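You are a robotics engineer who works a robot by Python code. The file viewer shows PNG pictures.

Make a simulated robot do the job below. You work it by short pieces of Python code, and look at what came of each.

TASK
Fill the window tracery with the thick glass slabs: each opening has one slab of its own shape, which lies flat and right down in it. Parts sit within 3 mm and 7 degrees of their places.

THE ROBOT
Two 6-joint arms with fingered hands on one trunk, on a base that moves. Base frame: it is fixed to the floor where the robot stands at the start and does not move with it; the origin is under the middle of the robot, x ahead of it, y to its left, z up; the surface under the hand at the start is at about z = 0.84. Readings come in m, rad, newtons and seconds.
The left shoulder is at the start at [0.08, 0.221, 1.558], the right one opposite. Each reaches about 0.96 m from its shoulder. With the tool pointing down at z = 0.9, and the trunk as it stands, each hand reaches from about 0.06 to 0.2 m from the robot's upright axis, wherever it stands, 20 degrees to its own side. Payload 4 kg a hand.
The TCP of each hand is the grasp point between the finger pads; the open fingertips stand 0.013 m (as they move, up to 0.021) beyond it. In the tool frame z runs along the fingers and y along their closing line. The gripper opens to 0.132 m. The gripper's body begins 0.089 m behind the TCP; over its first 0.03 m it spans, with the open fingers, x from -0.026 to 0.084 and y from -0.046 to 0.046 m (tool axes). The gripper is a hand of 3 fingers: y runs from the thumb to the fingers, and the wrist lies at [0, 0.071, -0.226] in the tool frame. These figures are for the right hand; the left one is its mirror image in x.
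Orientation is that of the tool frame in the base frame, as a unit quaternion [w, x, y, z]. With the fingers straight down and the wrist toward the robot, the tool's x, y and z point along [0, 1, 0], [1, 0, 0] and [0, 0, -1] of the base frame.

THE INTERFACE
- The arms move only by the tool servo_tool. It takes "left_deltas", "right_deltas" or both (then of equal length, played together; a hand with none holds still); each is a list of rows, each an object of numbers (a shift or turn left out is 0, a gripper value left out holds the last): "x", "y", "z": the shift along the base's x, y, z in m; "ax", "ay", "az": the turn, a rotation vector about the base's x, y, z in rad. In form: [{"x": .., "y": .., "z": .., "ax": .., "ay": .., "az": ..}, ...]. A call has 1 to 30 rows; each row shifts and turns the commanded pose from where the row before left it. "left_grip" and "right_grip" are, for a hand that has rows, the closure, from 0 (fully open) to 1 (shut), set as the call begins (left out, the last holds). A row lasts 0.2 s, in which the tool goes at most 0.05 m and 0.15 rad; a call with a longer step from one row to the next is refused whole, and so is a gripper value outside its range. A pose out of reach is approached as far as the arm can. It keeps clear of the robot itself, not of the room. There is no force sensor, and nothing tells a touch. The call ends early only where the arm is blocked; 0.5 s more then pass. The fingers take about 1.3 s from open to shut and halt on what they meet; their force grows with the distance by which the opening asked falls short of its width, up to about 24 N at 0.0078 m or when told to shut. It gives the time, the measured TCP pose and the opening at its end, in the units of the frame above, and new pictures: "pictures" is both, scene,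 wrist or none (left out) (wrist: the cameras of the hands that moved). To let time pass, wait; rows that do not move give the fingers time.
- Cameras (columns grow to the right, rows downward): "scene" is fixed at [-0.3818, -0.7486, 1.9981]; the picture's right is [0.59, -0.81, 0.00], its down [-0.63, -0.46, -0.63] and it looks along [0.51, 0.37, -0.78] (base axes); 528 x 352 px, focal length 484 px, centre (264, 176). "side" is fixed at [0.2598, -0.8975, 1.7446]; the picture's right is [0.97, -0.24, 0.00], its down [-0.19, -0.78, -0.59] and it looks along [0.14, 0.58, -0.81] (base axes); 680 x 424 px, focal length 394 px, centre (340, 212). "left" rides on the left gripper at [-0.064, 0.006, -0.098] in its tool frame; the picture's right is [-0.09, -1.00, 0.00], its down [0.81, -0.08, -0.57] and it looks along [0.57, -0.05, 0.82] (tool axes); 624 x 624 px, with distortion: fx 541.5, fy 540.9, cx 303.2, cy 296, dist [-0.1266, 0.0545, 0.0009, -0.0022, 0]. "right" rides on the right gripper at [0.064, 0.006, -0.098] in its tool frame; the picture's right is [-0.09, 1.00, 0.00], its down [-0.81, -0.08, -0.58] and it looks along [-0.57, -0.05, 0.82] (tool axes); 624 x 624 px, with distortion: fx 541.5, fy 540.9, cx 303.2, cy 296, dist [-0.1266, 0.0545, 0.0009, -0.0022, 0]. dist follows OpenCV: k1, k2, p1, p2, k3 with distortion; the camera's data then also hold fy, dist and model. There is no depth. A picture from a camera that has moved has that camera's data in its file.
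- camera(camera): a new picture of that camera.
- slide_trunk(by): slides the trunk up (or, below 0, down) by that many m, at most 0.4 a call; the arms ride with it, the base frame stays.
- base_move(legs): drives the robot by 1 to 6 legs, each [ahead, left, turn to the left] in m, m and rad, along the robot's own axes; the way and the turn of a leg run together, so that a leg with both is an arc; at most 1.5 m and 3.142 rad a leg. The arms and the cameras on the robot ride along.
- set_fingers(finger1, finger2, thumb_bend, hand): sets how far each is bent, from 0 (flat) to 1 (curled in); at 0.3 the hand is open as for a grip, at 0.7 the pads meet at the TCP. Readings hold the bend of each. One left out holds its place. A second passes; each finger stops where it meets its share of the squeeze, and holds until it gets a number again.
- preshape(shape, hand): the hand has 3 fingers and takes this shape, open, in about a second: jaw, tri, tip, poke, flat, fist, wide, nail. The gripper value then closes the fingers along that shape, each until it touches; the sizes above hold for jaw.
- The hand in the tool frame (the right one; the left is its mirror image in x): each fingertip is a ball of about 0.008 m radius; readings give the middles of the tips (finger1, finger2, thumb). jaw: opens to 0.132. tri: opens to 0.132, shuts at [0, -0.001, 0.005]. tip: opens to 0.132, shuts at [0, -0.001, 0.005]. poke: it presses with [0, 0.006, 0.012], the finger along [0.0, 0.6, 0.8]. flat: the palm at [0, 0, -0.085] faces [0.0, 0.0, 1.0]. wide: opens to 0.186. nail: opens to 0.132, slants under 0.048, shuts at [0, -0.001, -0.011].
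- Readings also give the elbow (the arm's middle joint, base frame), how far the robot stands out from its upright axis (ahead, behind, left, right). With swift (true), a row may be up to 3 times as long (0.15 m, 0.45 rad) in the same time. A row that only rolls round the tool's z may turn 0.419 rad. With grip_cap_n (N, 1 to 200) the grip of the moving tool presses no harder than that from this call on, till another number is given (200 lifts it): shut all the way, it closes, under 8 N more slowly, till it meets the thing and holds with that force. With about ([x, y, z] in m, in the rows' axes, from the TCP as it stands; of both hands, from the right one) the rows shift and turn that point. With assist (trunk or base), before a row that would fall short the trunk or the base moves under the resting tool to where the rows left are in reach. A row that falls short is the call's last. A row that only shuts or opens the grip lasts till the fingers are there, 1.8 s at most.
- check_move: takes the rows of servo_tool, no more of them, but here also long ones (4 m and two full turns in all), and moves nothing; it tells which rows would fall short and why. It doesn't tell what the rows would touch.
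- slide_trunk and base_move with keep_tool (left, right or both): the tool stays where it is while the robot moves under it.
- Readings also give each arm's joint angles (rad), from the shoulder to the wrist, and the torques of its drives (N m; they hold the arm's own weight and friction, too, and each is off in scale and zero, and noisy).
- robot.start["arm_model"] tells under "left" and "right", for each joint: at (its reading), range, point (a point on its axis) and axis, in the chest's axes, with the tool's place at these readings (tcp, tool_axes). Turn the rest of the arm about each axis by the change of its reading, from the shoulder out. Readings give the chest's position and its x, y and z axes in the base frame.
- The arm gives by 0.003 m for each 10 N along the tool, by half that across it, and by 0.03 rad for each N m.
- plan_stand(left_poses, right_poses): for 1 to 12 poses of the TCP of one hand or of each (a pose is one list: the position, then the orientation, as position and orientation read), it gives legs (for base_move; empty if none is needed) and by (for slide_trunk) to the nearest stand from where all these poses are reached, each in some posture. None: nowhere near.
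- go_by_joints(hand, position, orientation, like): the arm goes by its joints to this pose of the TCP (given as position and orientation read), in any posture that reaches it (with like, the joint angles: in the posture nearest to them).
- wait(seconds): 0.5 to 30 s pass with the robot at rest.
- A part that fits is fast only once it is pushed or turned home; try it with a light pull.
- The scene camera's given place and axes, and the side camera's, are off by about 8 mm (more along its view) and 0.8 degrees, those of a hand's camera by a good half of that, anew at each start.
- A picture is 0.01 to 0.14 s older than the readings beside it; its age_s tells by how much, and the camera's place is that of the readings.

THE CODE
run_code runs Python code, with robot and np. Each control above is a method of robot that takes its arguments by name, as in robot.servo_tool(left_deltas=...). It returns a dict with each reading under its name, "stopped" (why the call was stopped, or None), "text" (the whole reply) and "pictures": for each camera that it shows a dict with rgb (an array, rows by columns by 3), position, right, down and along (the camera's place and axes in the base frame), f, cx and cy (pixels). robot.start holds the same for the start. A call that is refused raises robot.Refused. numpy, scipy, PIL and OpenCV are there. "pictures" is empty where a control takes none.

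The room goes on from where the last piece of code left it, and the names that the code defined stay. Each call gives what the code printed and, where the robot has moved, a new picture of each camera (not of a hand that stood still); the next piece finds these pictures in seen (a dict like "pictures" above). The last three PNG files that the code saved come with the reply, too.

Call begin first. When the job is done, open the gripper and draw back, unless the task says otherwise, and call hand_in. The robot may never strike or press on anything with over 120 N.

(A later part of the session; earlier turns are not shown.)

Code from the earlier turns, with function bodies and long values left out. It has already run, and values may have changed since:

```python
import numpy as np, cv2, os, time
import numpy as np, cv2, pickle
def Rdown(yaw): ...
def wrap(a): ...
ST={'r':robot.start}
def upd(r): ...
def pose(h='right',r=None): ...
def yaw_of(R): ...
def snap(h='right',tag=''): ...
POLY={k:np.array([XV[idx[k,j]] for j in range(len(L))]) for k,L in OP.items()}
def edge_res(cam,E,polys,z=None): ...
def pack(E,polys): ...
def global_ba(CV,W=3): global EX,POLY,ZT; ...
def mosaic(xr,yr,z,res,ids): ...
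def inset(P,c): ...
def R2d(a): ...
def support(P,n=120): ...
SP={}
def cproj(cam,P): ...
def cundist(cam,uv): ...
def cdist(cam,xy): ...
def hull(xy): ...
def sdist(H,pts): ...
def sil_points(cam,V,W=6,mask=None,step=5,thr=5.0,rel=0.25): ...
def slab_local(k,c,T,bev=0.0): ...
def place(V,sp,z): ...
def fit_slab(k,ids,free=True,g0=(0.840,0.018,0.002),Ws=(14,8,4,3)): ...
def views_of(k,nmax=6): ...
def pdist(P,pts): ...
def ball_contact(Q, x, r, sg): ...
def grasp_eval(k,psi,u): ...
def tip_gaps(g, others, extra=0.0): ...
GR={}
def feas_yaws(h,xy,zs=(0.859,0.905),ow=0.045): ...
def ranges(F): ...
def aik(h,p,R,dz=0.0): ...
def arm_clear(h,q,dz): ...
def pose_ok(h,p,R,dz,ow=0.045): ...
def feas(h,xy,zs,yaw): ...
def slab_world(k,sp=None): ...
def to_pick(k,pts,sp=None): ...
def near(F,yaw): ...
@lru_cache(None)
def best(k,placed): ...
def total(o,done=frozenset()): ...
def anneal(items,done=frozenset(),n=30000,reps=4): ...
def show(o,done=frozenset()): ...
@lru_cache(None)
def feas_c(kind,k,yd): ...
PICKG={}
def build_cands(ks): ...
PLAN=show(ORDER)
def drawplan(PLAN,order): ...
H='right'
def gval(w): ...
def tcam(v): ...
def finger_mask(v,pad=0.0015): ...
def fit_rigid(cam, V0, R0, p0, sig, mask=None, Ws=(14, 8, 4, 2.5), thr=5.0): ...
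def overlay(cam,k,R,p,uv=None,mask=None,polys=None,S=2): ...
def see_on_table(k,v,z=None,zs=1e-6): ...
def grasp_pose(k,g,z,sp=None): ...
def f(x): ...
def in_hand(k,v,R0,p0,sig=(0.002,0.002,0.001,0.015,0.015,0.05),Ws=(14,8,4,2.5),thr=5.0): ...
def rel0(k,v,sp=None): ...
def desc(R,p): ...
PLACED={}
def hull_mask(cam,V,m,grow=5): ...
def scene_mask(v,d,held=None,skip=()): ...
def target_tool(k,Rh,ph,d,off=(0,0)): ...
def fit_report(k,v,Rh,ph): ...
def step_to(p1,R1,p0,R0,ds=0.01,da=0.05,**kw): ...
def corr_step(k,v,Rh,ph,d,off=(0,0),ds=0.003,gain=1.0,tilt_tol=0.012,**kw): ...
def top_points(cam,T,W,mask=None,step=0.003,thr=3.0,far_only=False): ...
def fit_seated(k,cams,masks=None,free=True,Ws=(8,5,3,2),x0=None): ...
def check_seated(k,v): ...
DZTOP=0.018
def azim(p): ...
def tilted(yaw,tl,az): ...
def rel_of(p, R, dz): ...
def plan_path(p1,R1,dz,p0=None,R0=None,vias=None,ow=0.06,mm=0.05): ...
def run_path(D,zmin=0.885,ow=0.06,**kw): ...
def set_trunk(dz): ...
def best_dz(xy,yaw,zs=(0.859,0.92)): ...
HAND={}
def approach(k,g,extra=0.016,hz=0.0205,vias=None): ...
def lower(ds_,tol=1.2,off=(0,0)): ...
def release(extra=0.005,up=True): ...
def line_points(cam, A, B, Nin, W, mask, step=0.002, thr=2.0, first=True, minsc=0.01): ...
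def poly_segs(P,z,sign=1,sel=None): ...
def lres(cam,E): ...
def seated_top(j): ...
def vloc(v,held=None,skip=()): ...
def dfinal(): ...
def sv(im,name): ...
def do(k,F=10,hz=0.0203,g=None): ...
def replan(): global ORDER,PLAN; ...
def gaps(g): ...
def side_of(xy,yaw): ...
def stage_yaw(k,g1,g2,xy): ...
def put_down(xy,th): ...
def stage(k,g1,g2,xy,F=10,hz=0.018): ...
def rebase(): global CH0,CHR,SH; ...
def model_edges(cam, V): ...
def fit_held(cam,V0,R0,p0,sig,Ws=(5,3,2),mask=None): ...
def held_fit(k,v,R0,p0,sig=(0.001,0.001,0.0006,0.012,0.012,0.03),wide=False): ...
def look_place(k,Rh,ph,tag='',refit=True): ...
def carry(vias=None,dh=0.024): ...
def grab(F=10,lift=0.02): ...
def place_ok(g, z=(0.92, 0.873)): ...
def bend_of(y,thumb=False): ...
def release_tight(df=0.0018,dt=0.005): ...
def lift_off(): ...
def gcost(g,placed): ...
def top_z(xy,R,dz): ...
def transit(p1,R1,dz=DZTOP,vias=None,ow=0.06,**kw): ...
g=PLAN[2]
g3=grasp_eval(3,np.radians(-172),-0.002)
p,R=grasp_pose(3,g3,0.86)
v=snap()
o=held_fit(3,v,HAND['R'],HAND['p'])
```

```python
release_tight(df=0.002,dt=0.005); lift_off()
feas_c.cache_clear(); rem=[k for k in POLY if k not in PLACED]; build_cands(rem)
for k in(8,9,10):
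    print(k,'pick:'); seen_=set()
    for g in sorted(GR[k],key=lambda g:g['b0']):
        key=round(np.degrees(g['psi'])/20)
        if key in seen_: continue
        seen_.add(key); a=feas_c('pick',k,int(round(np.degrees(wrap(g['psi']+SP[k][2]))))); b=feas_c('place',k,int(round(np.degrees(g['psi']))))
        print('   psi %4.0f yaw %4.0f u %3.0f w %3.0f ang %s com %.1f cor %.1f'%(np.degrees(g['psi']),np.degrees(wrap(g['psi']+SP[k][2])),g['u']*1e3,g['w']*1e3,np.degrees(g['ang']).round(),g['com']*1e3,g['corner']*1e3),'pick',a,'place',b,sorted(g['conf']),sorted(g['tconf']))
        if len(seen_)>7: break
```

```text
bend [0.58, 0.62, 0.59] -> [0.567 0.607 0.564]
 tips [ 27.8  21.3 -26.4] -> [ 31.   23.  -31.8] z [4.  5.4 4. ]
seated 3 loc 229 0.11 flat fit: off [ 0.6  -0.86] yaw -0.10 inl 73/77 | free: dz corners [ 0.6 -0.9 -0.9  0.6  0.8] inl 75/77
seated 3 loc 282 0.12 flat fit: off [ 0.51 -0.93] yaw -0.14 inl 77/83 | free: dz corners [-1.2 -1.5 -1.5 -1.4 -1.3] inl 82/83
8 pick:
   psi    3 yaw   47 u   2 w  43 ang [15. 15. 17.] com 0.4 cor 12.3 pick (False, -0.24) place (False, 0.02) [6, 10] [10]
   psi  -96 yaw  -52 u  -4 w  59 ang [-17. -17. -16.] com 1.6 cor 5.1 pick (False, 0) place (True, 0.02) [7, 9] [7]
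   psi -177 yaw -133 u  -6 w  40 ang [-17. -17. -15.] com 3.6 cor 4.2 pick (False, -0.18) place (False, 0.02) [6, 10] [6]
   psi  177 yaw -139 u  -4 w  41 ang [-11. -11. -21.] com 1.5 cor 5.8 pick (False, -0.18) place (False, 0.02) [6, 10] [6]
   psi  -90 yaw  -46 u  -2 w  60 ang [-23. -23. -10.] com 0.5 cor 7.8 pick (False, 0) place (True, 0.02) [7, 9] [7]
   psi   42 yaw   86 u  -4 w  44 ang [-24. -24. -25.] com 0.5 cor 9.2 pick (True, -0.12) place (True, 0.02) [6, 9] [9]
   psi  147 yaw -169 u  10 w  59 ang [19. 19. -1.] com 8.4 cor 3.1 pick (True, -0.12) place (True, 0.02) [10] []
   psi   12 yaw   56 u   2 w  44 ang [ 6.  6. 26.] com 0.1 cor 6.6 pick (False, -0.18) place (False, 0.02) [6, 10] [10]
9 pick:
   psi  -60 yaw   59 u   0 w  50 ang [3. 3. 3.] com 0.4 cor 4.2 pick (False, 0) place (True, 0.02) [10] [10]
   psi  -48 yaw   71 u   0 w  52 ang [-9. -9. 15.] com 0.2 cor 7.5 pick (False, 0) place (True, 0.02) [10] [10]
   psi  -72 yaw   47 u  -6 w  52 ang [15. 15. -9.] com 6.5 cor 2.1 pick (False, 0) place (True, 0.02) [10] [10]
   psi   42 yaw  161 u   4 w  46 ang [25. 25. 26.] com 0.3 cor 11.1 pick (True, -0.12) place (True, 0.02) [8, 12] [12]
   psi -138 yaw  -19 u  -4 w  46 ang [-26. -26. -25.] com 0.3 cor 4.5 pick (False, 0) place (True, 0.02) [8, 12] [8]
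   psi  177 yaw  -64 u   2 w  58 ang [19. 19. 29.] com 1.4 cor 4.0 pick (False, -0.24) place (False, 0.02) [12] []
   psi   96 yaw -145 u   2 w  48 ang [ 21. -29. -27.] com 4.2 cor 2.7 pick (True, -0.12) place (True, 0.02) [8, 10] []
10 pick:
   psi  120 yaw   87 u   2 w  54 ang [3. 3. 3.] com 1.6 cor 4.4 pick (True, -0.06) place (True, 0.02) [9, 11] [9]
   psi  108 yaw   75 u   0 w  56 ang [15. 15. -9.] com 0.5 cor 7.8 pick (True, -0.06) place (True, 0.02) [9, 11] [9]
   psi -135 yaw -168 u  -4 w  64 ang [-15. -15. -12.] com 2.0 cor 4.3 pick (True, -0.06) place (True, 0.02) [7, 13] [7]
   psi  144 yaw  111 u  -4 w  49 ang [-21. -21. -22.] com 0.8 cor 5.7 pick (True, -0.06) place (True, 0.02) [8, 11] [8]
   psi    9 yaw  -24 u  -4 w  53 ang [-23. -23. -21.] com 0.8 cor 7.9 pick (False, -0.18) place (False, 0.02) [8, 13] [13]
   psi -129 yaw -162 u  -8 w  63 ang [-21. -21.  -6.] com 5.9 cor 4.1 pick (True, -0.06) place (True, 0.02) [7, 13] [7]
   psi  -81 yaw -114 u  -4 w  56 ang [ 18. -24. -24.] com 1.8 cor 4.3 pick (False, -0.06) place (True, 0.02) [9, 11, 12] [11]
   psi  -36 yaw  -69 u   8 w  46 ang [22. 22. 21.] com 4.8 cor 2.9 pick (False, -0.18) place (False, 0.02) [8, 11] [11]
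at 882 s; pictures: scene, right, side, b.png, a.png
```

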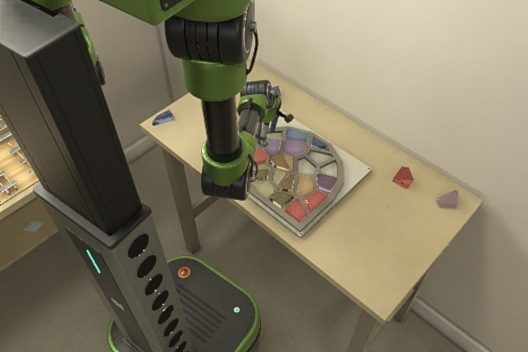

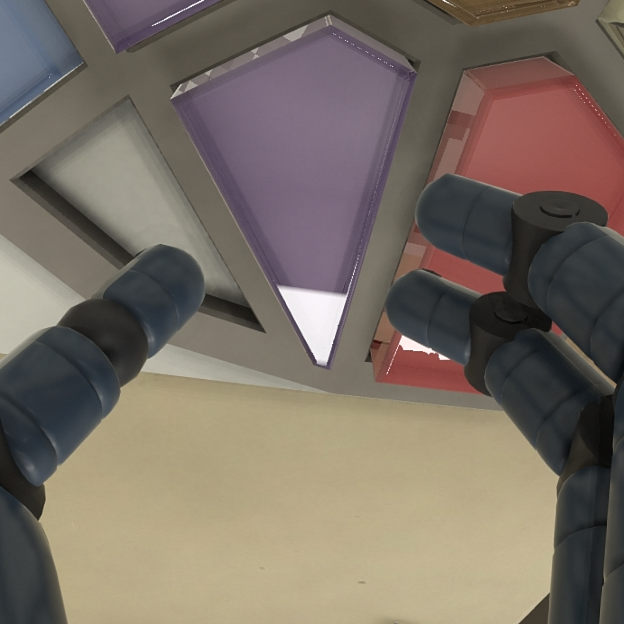

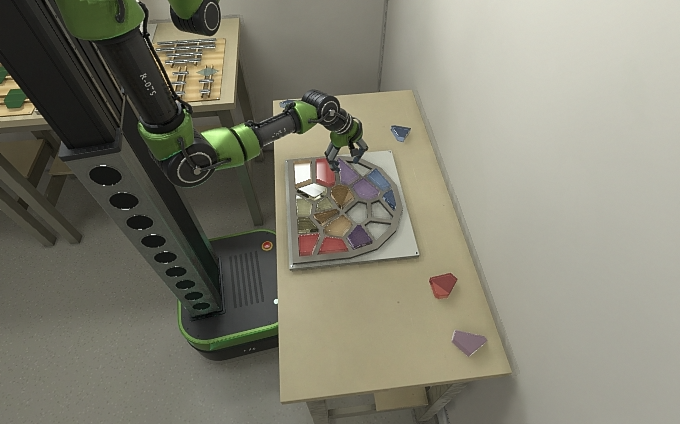

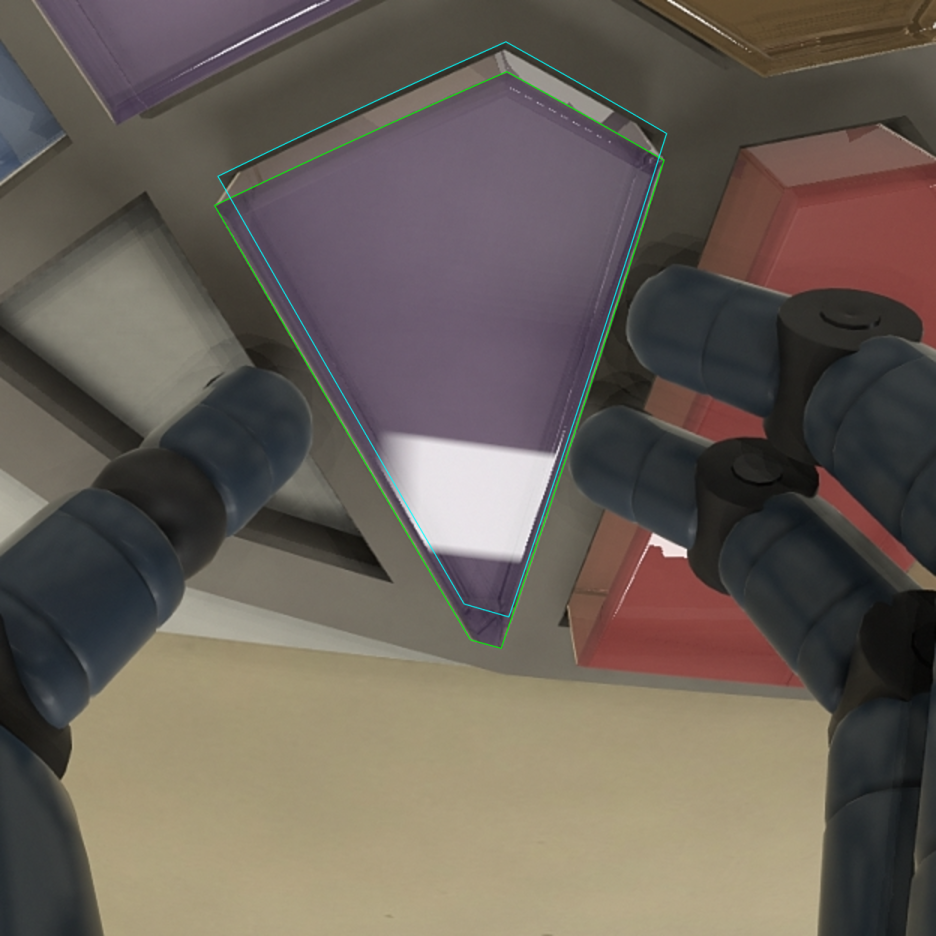

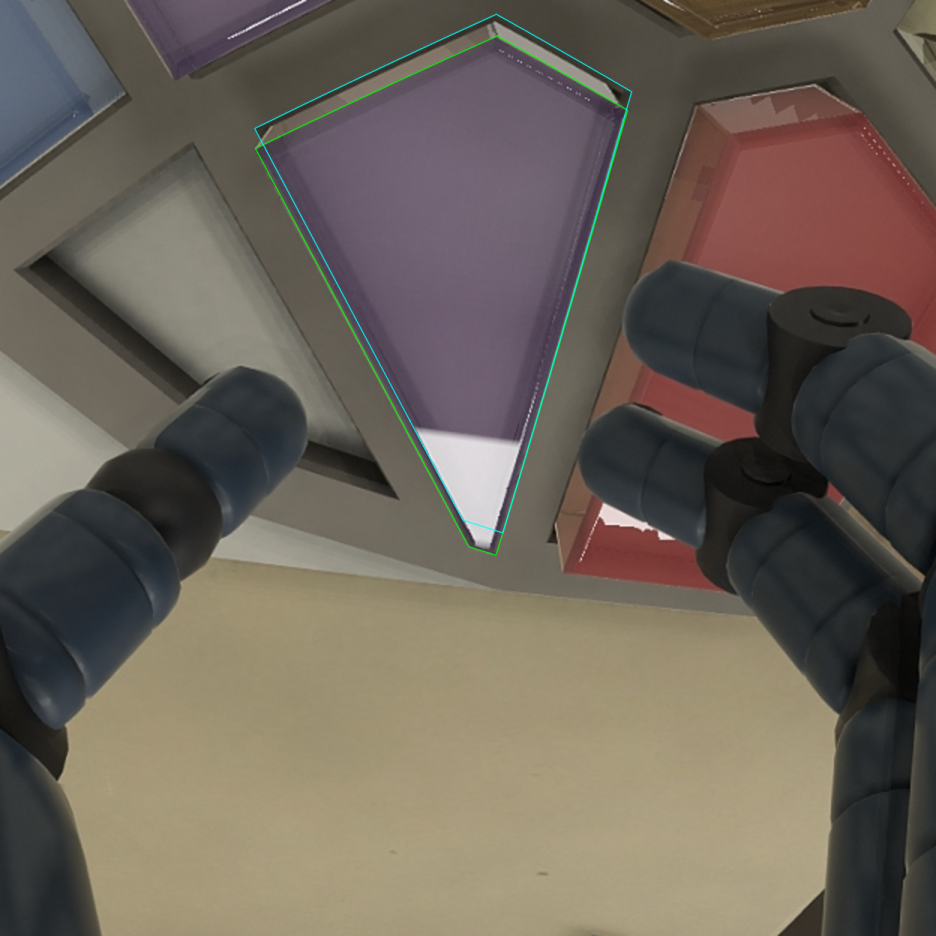

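```python
g8=grasp_eval(8,np.radians(42),-0.004); print(gaps(g8),[pose_ok(H,np.r_[g8['c'],z],Rdown(g8['psi']),DZTOP)[0] for z in(0.875,0.90,0.92)])
approach(8,g8,hz=0.0203); grab(F=9,lift=0.008)
for i in range(2):
    upd(robot.wait(seconds=4)); v=snap(); o=held_fit(8,v,HAND['R'],HAND['p'],wide=True); print(desc(*o[:2]),o[2],ST['r']['right_width'])
sv(overlay(tcam(v),8,o[0],o[1],o[4]),'b.png')
```

```text
{6: array([-1.6, -1.7, 53.1])} [np.float64(0.1920864007815286), np.float64(0.10055461473784533), np.float64(0.03514479745535959)]
pick 8 yaw 86 dz -0.142 margin 0.42
 moved since survey [-0.2  0.3 -0.1] n 140 e 0.01
 low: err [ 0.5 -1.1 -0.8] yaw -0.0 z read 19.0 163 0.05
 low: err [-0.5 -0.4 -0.9] yaw -0.1 z read 19.5 157 0.24
 low: err [-0.3  0.8  1. ] yaw -0.0 z read 21.2 151 0.04
 low: err [-0.4 -0.5 -0.1] yaw -0.1 z read 19.7 161 0.24
 before p [ 3.6  2.6 20.2] tilt [-0.   0.1] yaw 131.9
 closed p [ 4.   1.8 20.6] tilt [0.2 0.6] yaw 132.6 69% width 41.3/43.8
 lifted p [ 4.   1.5 20.8] tilt [0.3 2.2] yaw 132.7 70%
p [ 3.9  1.4 21.1] tilt [0.3 1.1] yaw 132.6 72 0.0404
p [ 4.3  1.3 21.1] tilt [-1.   1.6] yaw 132.5 68 0.0401
at 912 s; pictures: scene, right, left, side, b.png
```

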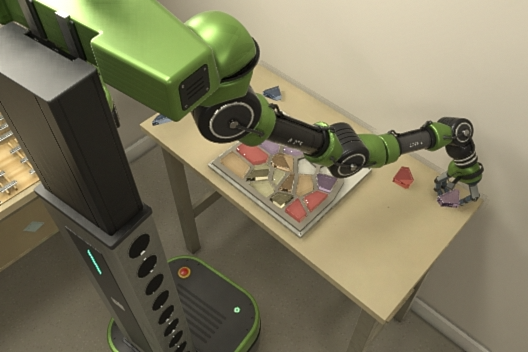

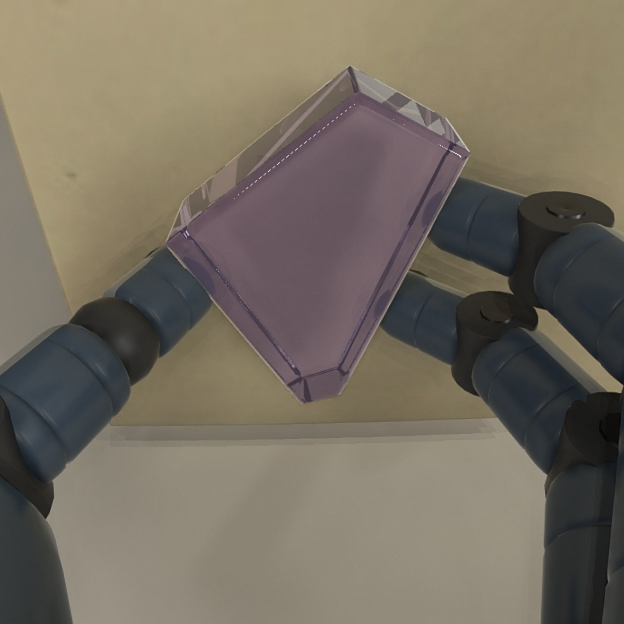

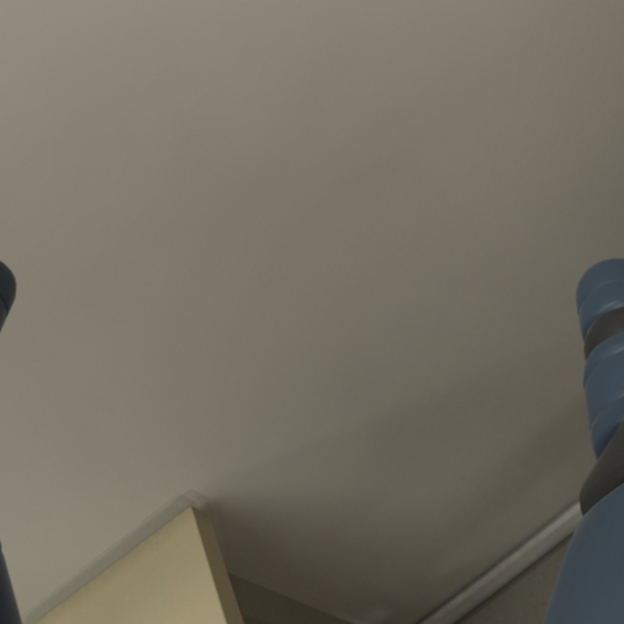

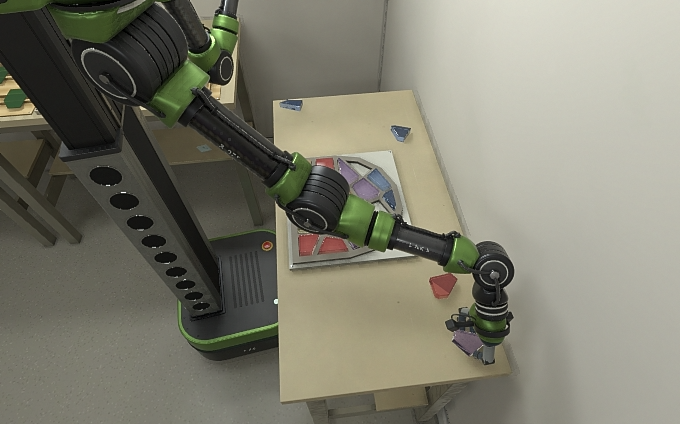

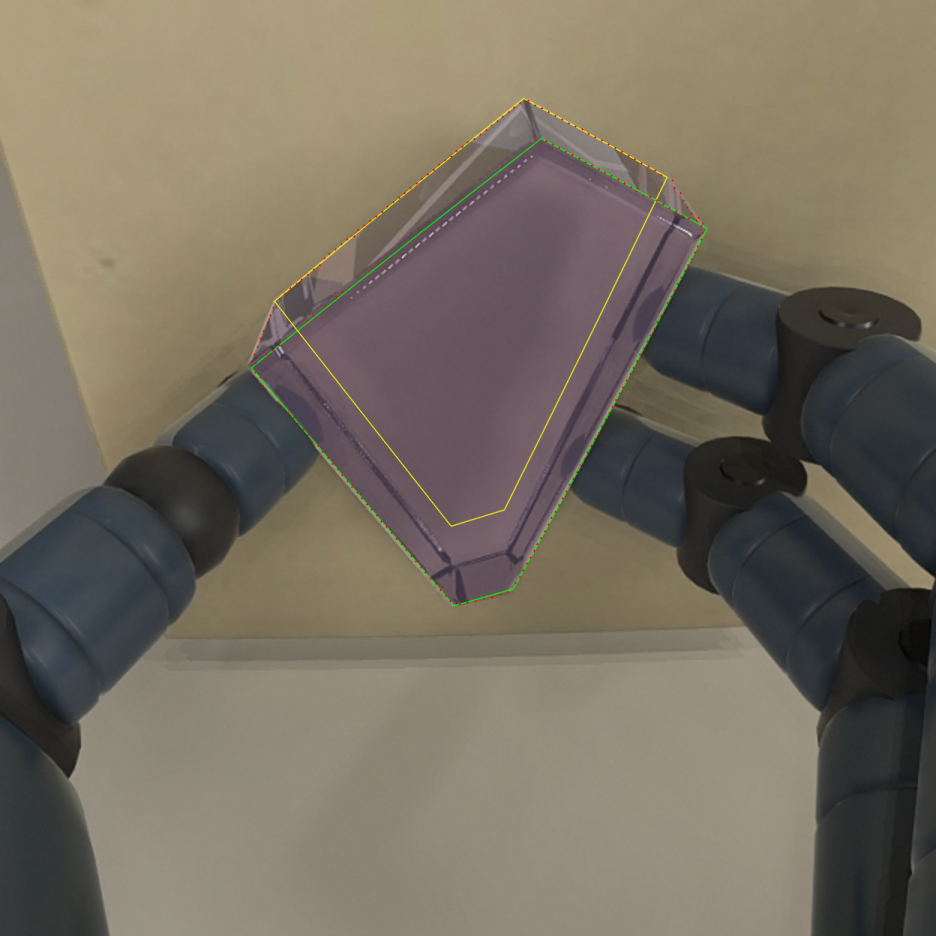

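```python
HAND.update(R=o[0],p=o[1]); p,R=pose(); step_to(p+[0,0,0.02],R,p,R,ds=0.007)
carry(); lower([0.012,0.0095,0.0068]); sv(HAND['v']['ov'](),'a.png'); print(HAND['v']['tips'])
```

```text
hover loc 189 0.06 | hand p [ 5.1  1.8 20.5] tilt [0.  0.3] yaw 132.5 76% | off [-0.87  0.71] yaw -0.19 tilt [-1.6 -0.3] d 23.7 rim 1.07 low 22.9
d12.0 loc 167 0.07 | hand p [ 5.1  1.8 20.5] tilt [0.1 0.2] yaw 132.5 88% | off [0.28 0.22] yaw -0.15 tilt [-0.3  0.1] d 12.3 rim 1.73 low 12.2
d9.5 loc 168 0.07 | hand p [ 5.1  1.8 20.5] tilt [0.1 0.2] yaw 132.5 90% | off [0.35 0.32] yaw 0.36 tilt [-0.2  0.2] d 10.0 rim 1.5 low 9.8
d6.8 loc 153 0.07 | hand p [ 5.1  1.9 20.5] tilt [0.2 0.1] yaw 132.5 89% | off [-0.2  -0.18] yaw -0.14 tilt [-0.1  0.2] d 6.9 rim 1.82 low 6.7
[[ 0.0113  0.0304  0.0048]
 [-0.0121  0.0214  0.0049]
 [-0.0006 -0.0289  0.0039]]
at 927 s; pictures: scene, right, left, side, a.png
```

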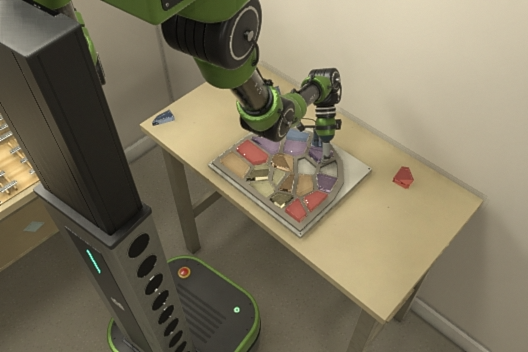

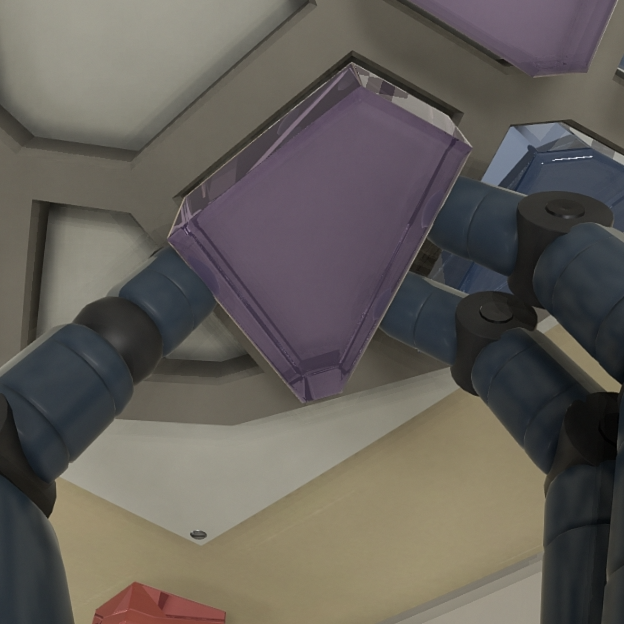

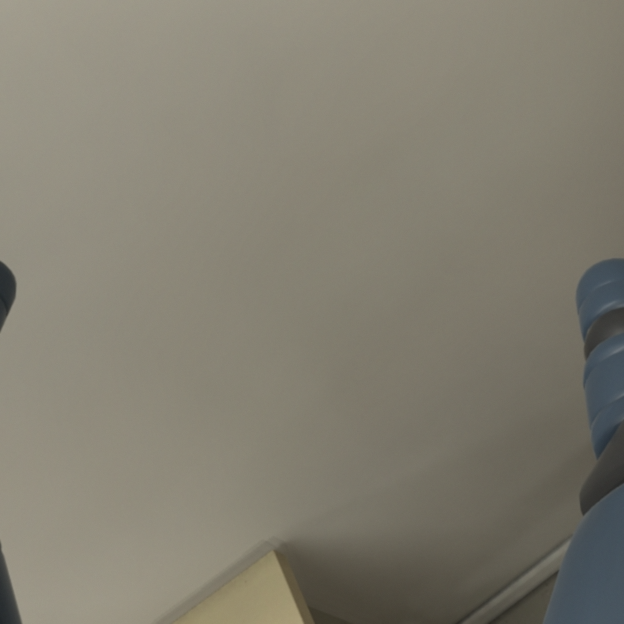

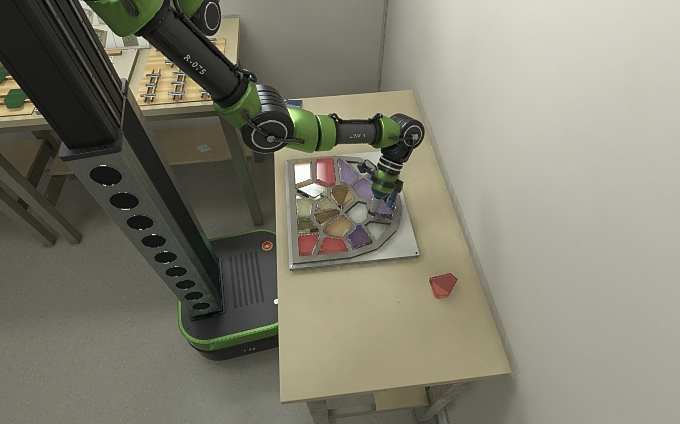

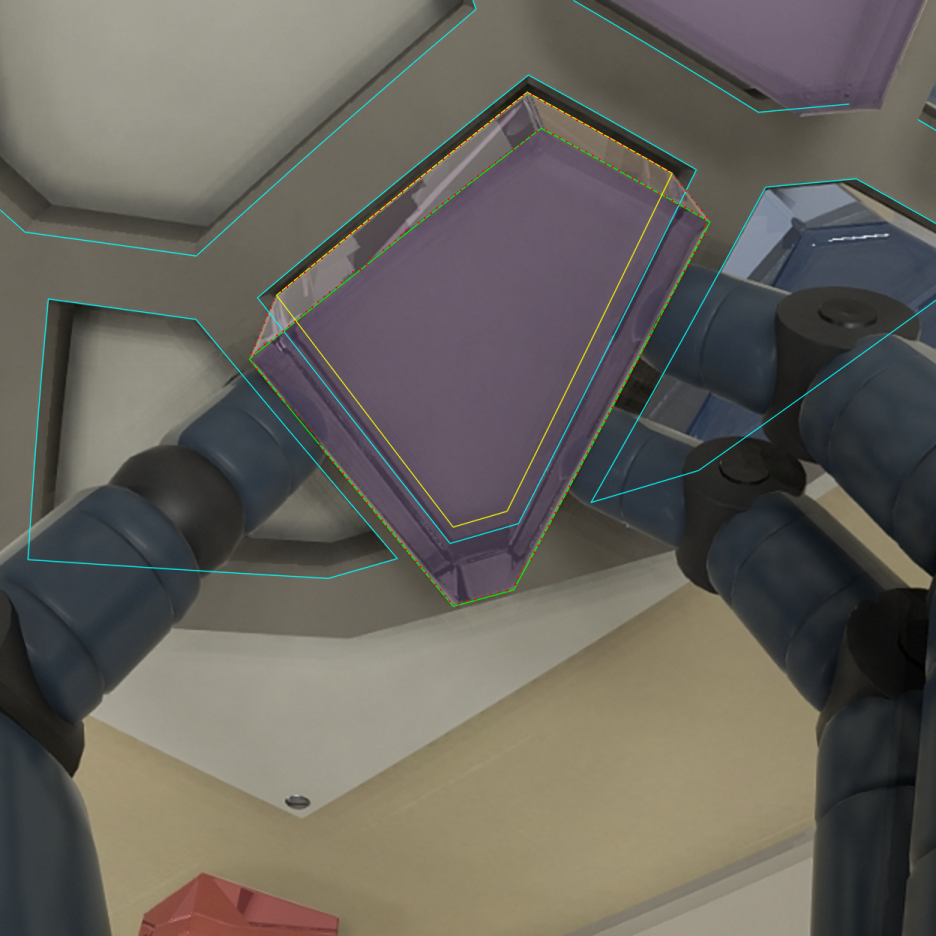

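```python
release_tight(df=0.0016,dt=0.005); lift_off(); os.replace('a.png','c.png')
g10=grasp_eval(10,np.radians(119),0.0015); print(np.degrees(g10['ang']),g10['com'],g10['corner'],gaps(g10),[pose_ok(H,np.r_[g10['c'],z],Rdown(g10['psi']),DZTOP)[0] for z in(0.875,0.92)])
approach(10,g10,hz=0.0206); grab(F=11); carry(); lower([0.012,0.0095,0.0068]); sv(HAND['v']['ov'](),'a.png'); print(HAND['v']['tips'])
```

```text
bend [0.56, 0.62, 0.58] -> [0.554 0.608 0.548]
 tips [ 30.4  21.4 -28.9] -> [ 33.3  24.  -33.7] z [4.8 5.2 3.8]
seated 8 loc 198 0.08 flat fit: off [-0.91 -0.22] yaw 0.32 inl 55/57 | free: dz corners [0.2 0.3 0.6 0.5 0.2] inl 55/57
seated 8 loc 291 0.11 flat fit: off [-0.84 -0.24] yaw 0.28 inl 61/64 | free: dz corners [ 0.2  0.3 -0.6 -1.  -0.9] inl 62/64
[3.6621 3.6621 1.9447] 0.0010725457670101005 0.004610336881394908 {11: array([-0.5, -0.4, 69.7]), 8: array([60.6, 44.1,  8.1])} [np.float64(0.7657737898126942), np.float64(0.6615520461719755)]
pick 10 yaw 86 dz -0.042 margin 0.44
 moved since survey [ 0.2 -0.5 -0.1] n 115 e 0.23
 low: err [ 0.   0.1 -0.7] yaw -0.4 z read 18.8 163 0.18
 before p [-1.5  3.3 19.9] tilt [0.2 0.1] yaw -151.4
 closed p [-2.1  3.7 20.4] tilt [-0.  -0.1] yaw -151.4 69% width 50.0/53.9
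 lifted p [-2.4  3.5 20.8] tilt [1.1 0.9] yaw -151.1 75%
hover loc 203 0.13 | hand p [-2.1  3.4 20.5] tilt [0.7 0.8] yaw -151.1 80% | off [-1.04  0.9 ] yaw -0.24 tilt [0.6 0.1] d 23.7 rim 0.71 low 23.3
d12.0 loc 166 0.22 | hand p [-2.1  3.5 20.4] tilt [0.6 0.6] yaw -151.1 87% | off [ 0.33 -0.18] yaw -0.18 tilt [ 0.8 -0. ] d 11.9 rim 1.69 low 11.5
d9.5 loc 157 0.30 | hand p [-2.1  3.4 20.4] tilt [0.7 0.6] yaw -151.1 88% | off [-0.45 -0.15] yaw 0.32 tilt [0.1 0.2] d 10.0 rim 1.56 low 9.8
d6.8 loc 148 0.23 | hand p [-2.1  3.4 20.4] tilt [0.7 0.6] yaw -151.1 89% | off [0.43 0.64] yaw -0.12 tilt [-0.1  0. ] d 6.1 rim 1.36 low 6.1
[[ 0.0121  0.0332  0.0051]
 [-0.0121  0.0337  0.0054]
 [-0.001  -0.0336  0.0045]]
at 958 s; pictures: scene, right, side, b.png, c.png, a.png
```

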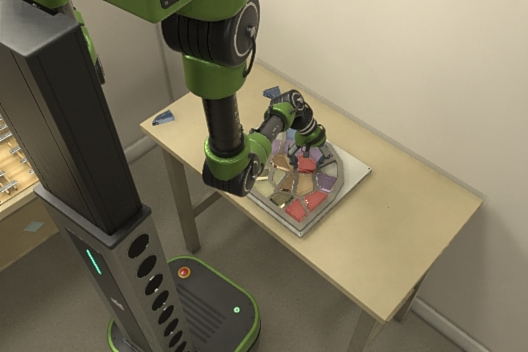

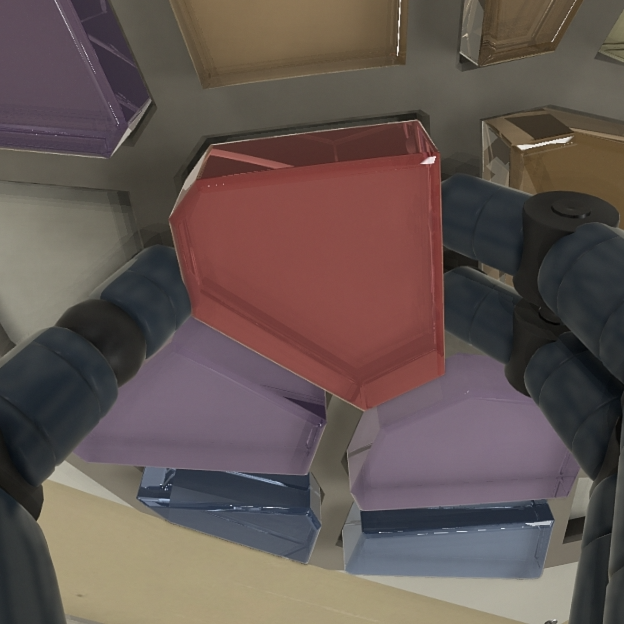

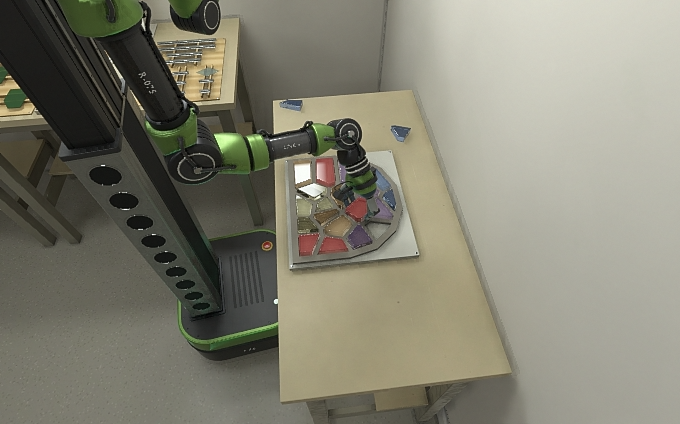

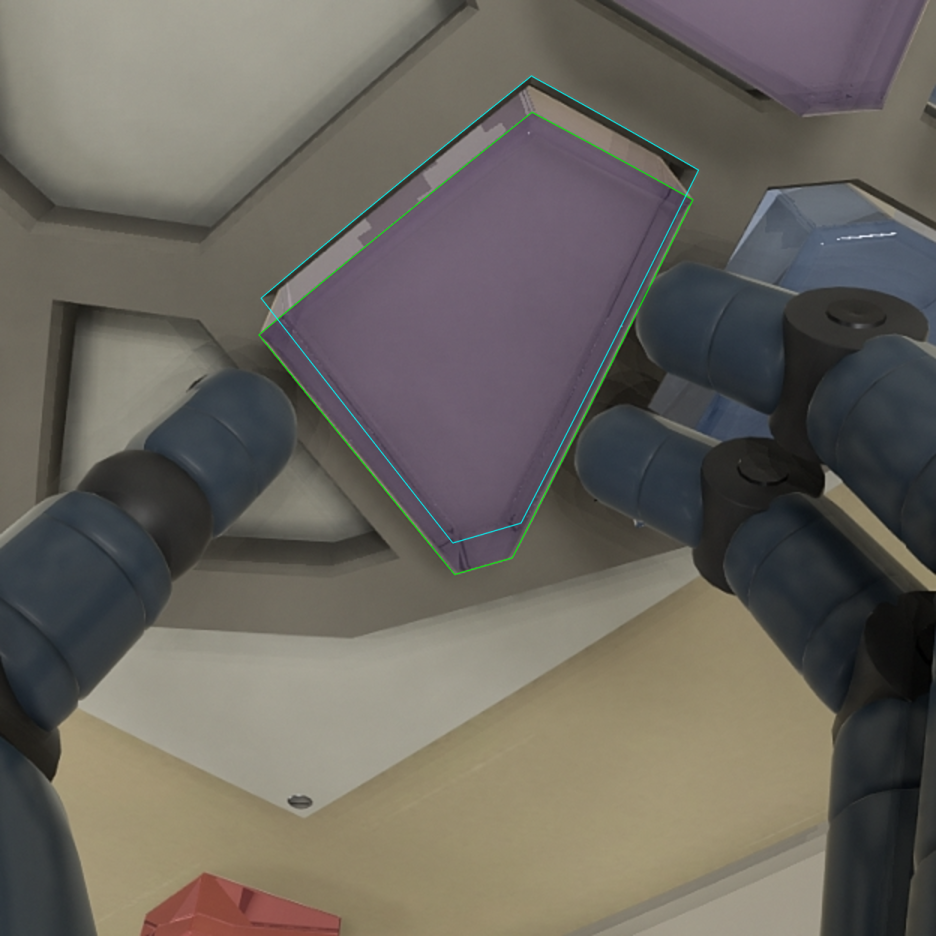

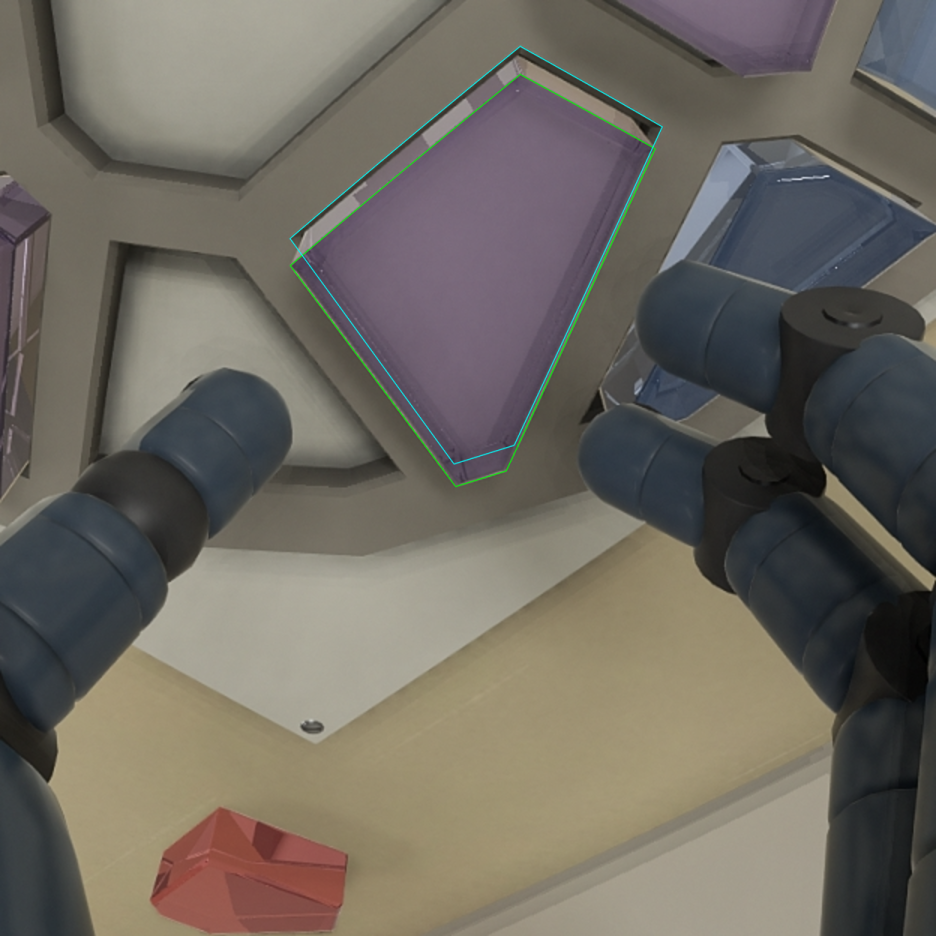

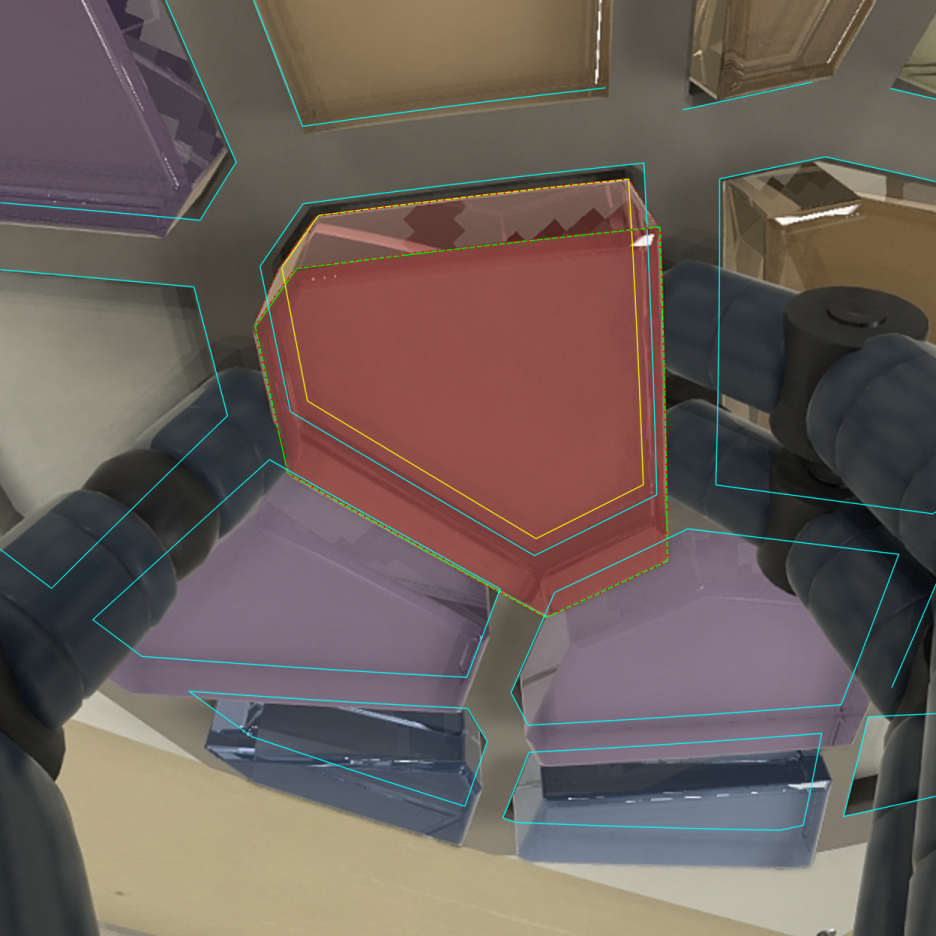

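```python
release_tight(df=0.0018,dt=0.0045); lift_off()
g9a=grasp_eval(9,np.radians(42),0.004); g9=grasp_eval(9,np.radians(-60),0.0); print(gaps(g9),[pose_ok(H,np.r_[g9['c'],z],Rdown(g9['psi']),DZTOP)[0] for z in(0.875,0.92)])
sv(stage(9,g9a,g9,(0.39,-0.60),F=9,hz=0.0185),'b.png')
```

```text
bend [0.55, 0.54, 0.55] -> [0.536 0.533 0.523]
 tips [ 33.2  33.7 -33.6] -> [ 35.8  35.5 -38.4] z [5.1 4.9 4. ]
seated 10 loc 218 0.18 flat fit: off [ 0.29 -0.71] yaw -0.34 inl 58/59 | free: dz corners [-0.4  0.1  0.6  1.  -0.  -0.2] inl 59/59
seated 10 loc 312 0.13 flat fit: off [ 0.2  -0.57] yaw -0.53 inl 66/66 | free: dz corners [1.5 0.8 1.1 2.3 2.1 2. ] inl 62/65
{8: array([34.5, 54.3,  7.7]), 10: array([64.4, 65.9, -3.4])} [np.float64(0.2070436201070156), np.float64(0.07213181933419821)]
pick 9 yaw 161 dz -0.142 margin 0.45
 moved since survey [ 0.2  0.7 -0.1] n 126 e 0.25
 low: err [ 2.4 -0.3  0.8] yaw -0.2 z read 18.6 164 0.22
 low: err [-0.6 -0.1 -0.4] yaw -0.2 z read 16.8 166 0.23
 before p [-4.6  1.3 18.1] tilt [-0.   0.2] yaw 131.8
 closed p [-5.6  0.6 18.1] tilt [0.3 0.3] yaw 131.8 76% width 40.6/46.0
 lifted p [-5.6  0.5 18.2] tilt [0.4 0.7] yaw 132.0 79%
 stage yaw -35 margin 0.08
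 in hand p [-6.5  0.5 18.4] tilt [-0.6  0.7] yaw 131.7 130
 staged [ 0.4  1.2 -0.2] 118 0.24
at 997 s; pictures: scene, right, side, a.png, b.png
```

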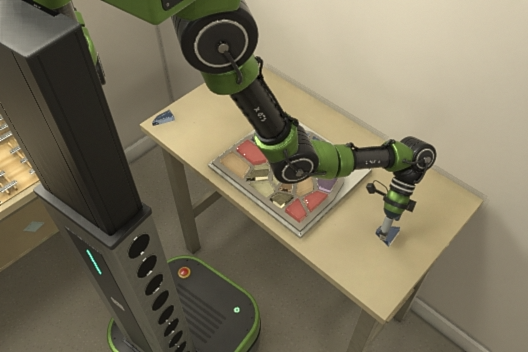

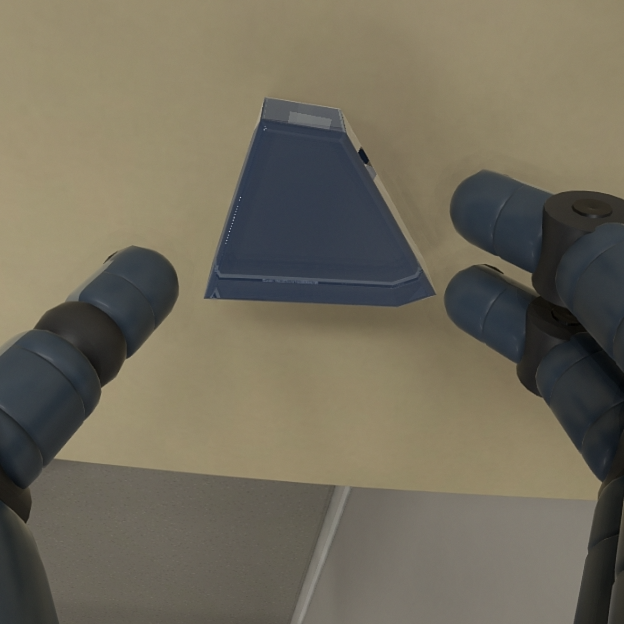

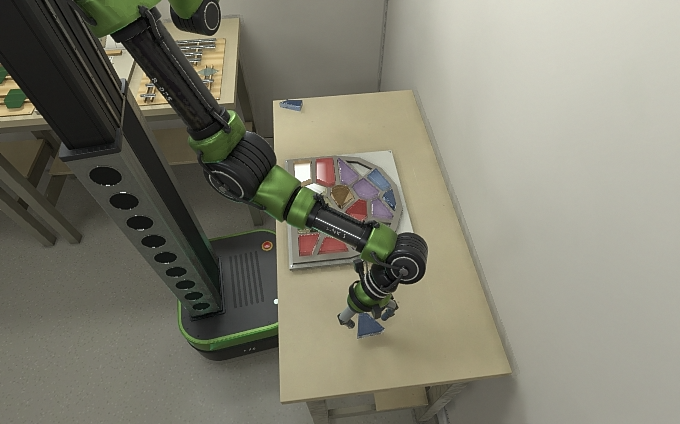

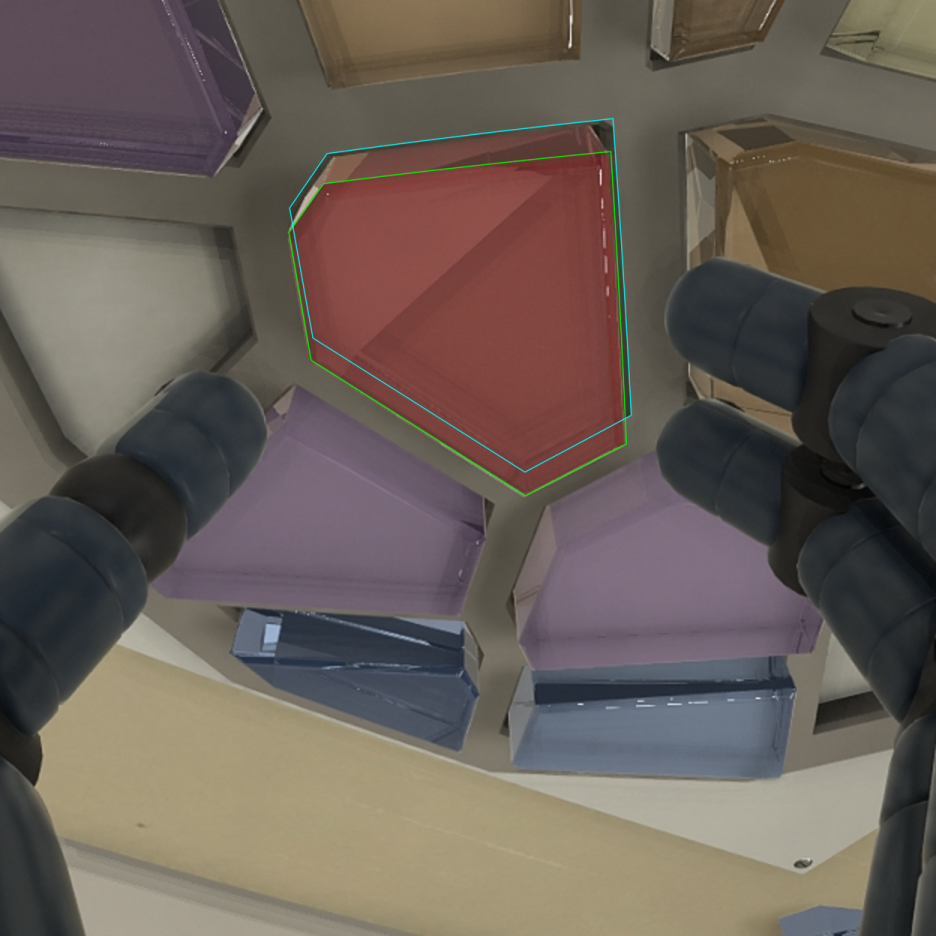

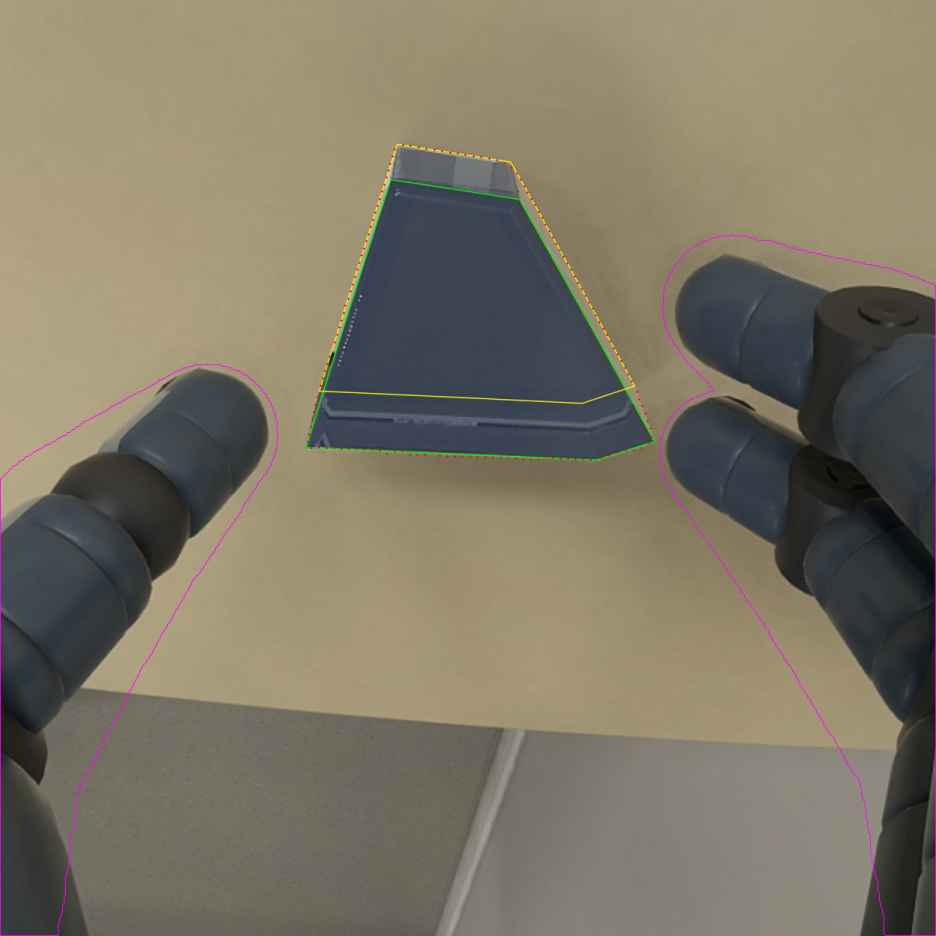

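```python
g9=grasp_eval(9,np.radians(-59),0.0005); print(np.degrees(g9['ang']),g9['corner'],g9['com'])
approach(9,g9,hz=0.021); grab(F=10); carry(); lower([0.012,0.0095,0.0072]); sv(HAND['v']['ov'](),'a.png'); print(HAND['v']['tips'])
```

```text
[1.643  1.643  3.9115] 0.004332668126013552 0.00010816120682120022
pick 9 yaw -94 dz 0.018 margin 0.08
 moved since survey [-1.  -0.1 -0.2] n 140 e 0.25
 low: err [-0.4 -0.9  2. ] yaw -0.3 z read 21.8 160 0.25
 low: err [-0.1 -0.1 -0.3] yaw -0.3 z read 20.1 160 0.27
 before p [-0.6  4.2 20.7] tilt [-0.1  0.1] yaw 30.7
 closed p [-0.8  4.3 20.1] tilt [0.2 0.8] yaw 30.5 74% width 46.7/50.2
 lifted p [-0.8  4.2 20.4] tilt [-0.2  1. ] yaw 30.6 87%
hover loc 283 0.16 | hand p [-1.1  4.  20.3] tilt [0.4 1.1] yaw 30.9 76% | off [-0.5  0.8] yaw -0.27 tilt [0.5 0.5] d 23.8 rim 1.13 low 23.4
d12.0 loc 247 0.11 | hand p [-0.7  4.1 19.9] tilt [0.3 0.7] yaw 30.5 76% | off [ 0.52 -0.39] yaw 0.54 tilt [-0.3  0.5] d 12.7 rim 1.26 low 12.4
d9.5 loc 242 0.09 | hand p [-0.7  4.3 19.9] tilt [0.8 0.2] yaw 30.5 79% | off [0.18 0.01] yaw 0.02 tilt [-0.2  0.5] d 9.9 rim 2.01 low 9.7
d7.2 loc 216 0.12 | hand p [-0.7  4.3 19.9] tilt [0.8 0.2] yaw 30.5 80% | off [0.11 0.02] yaw 0.02 tilt [-0.2  0.5] d 7.2 rim 2.07 low 6.9
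[[ 0.0114  0.0309  0.005 ]
 [-0.012   0.0321  0.0051]
 [-0.0002 -0.0323  0.0048]]
at 1030 s; pictures: scene, right, side, a.png
```

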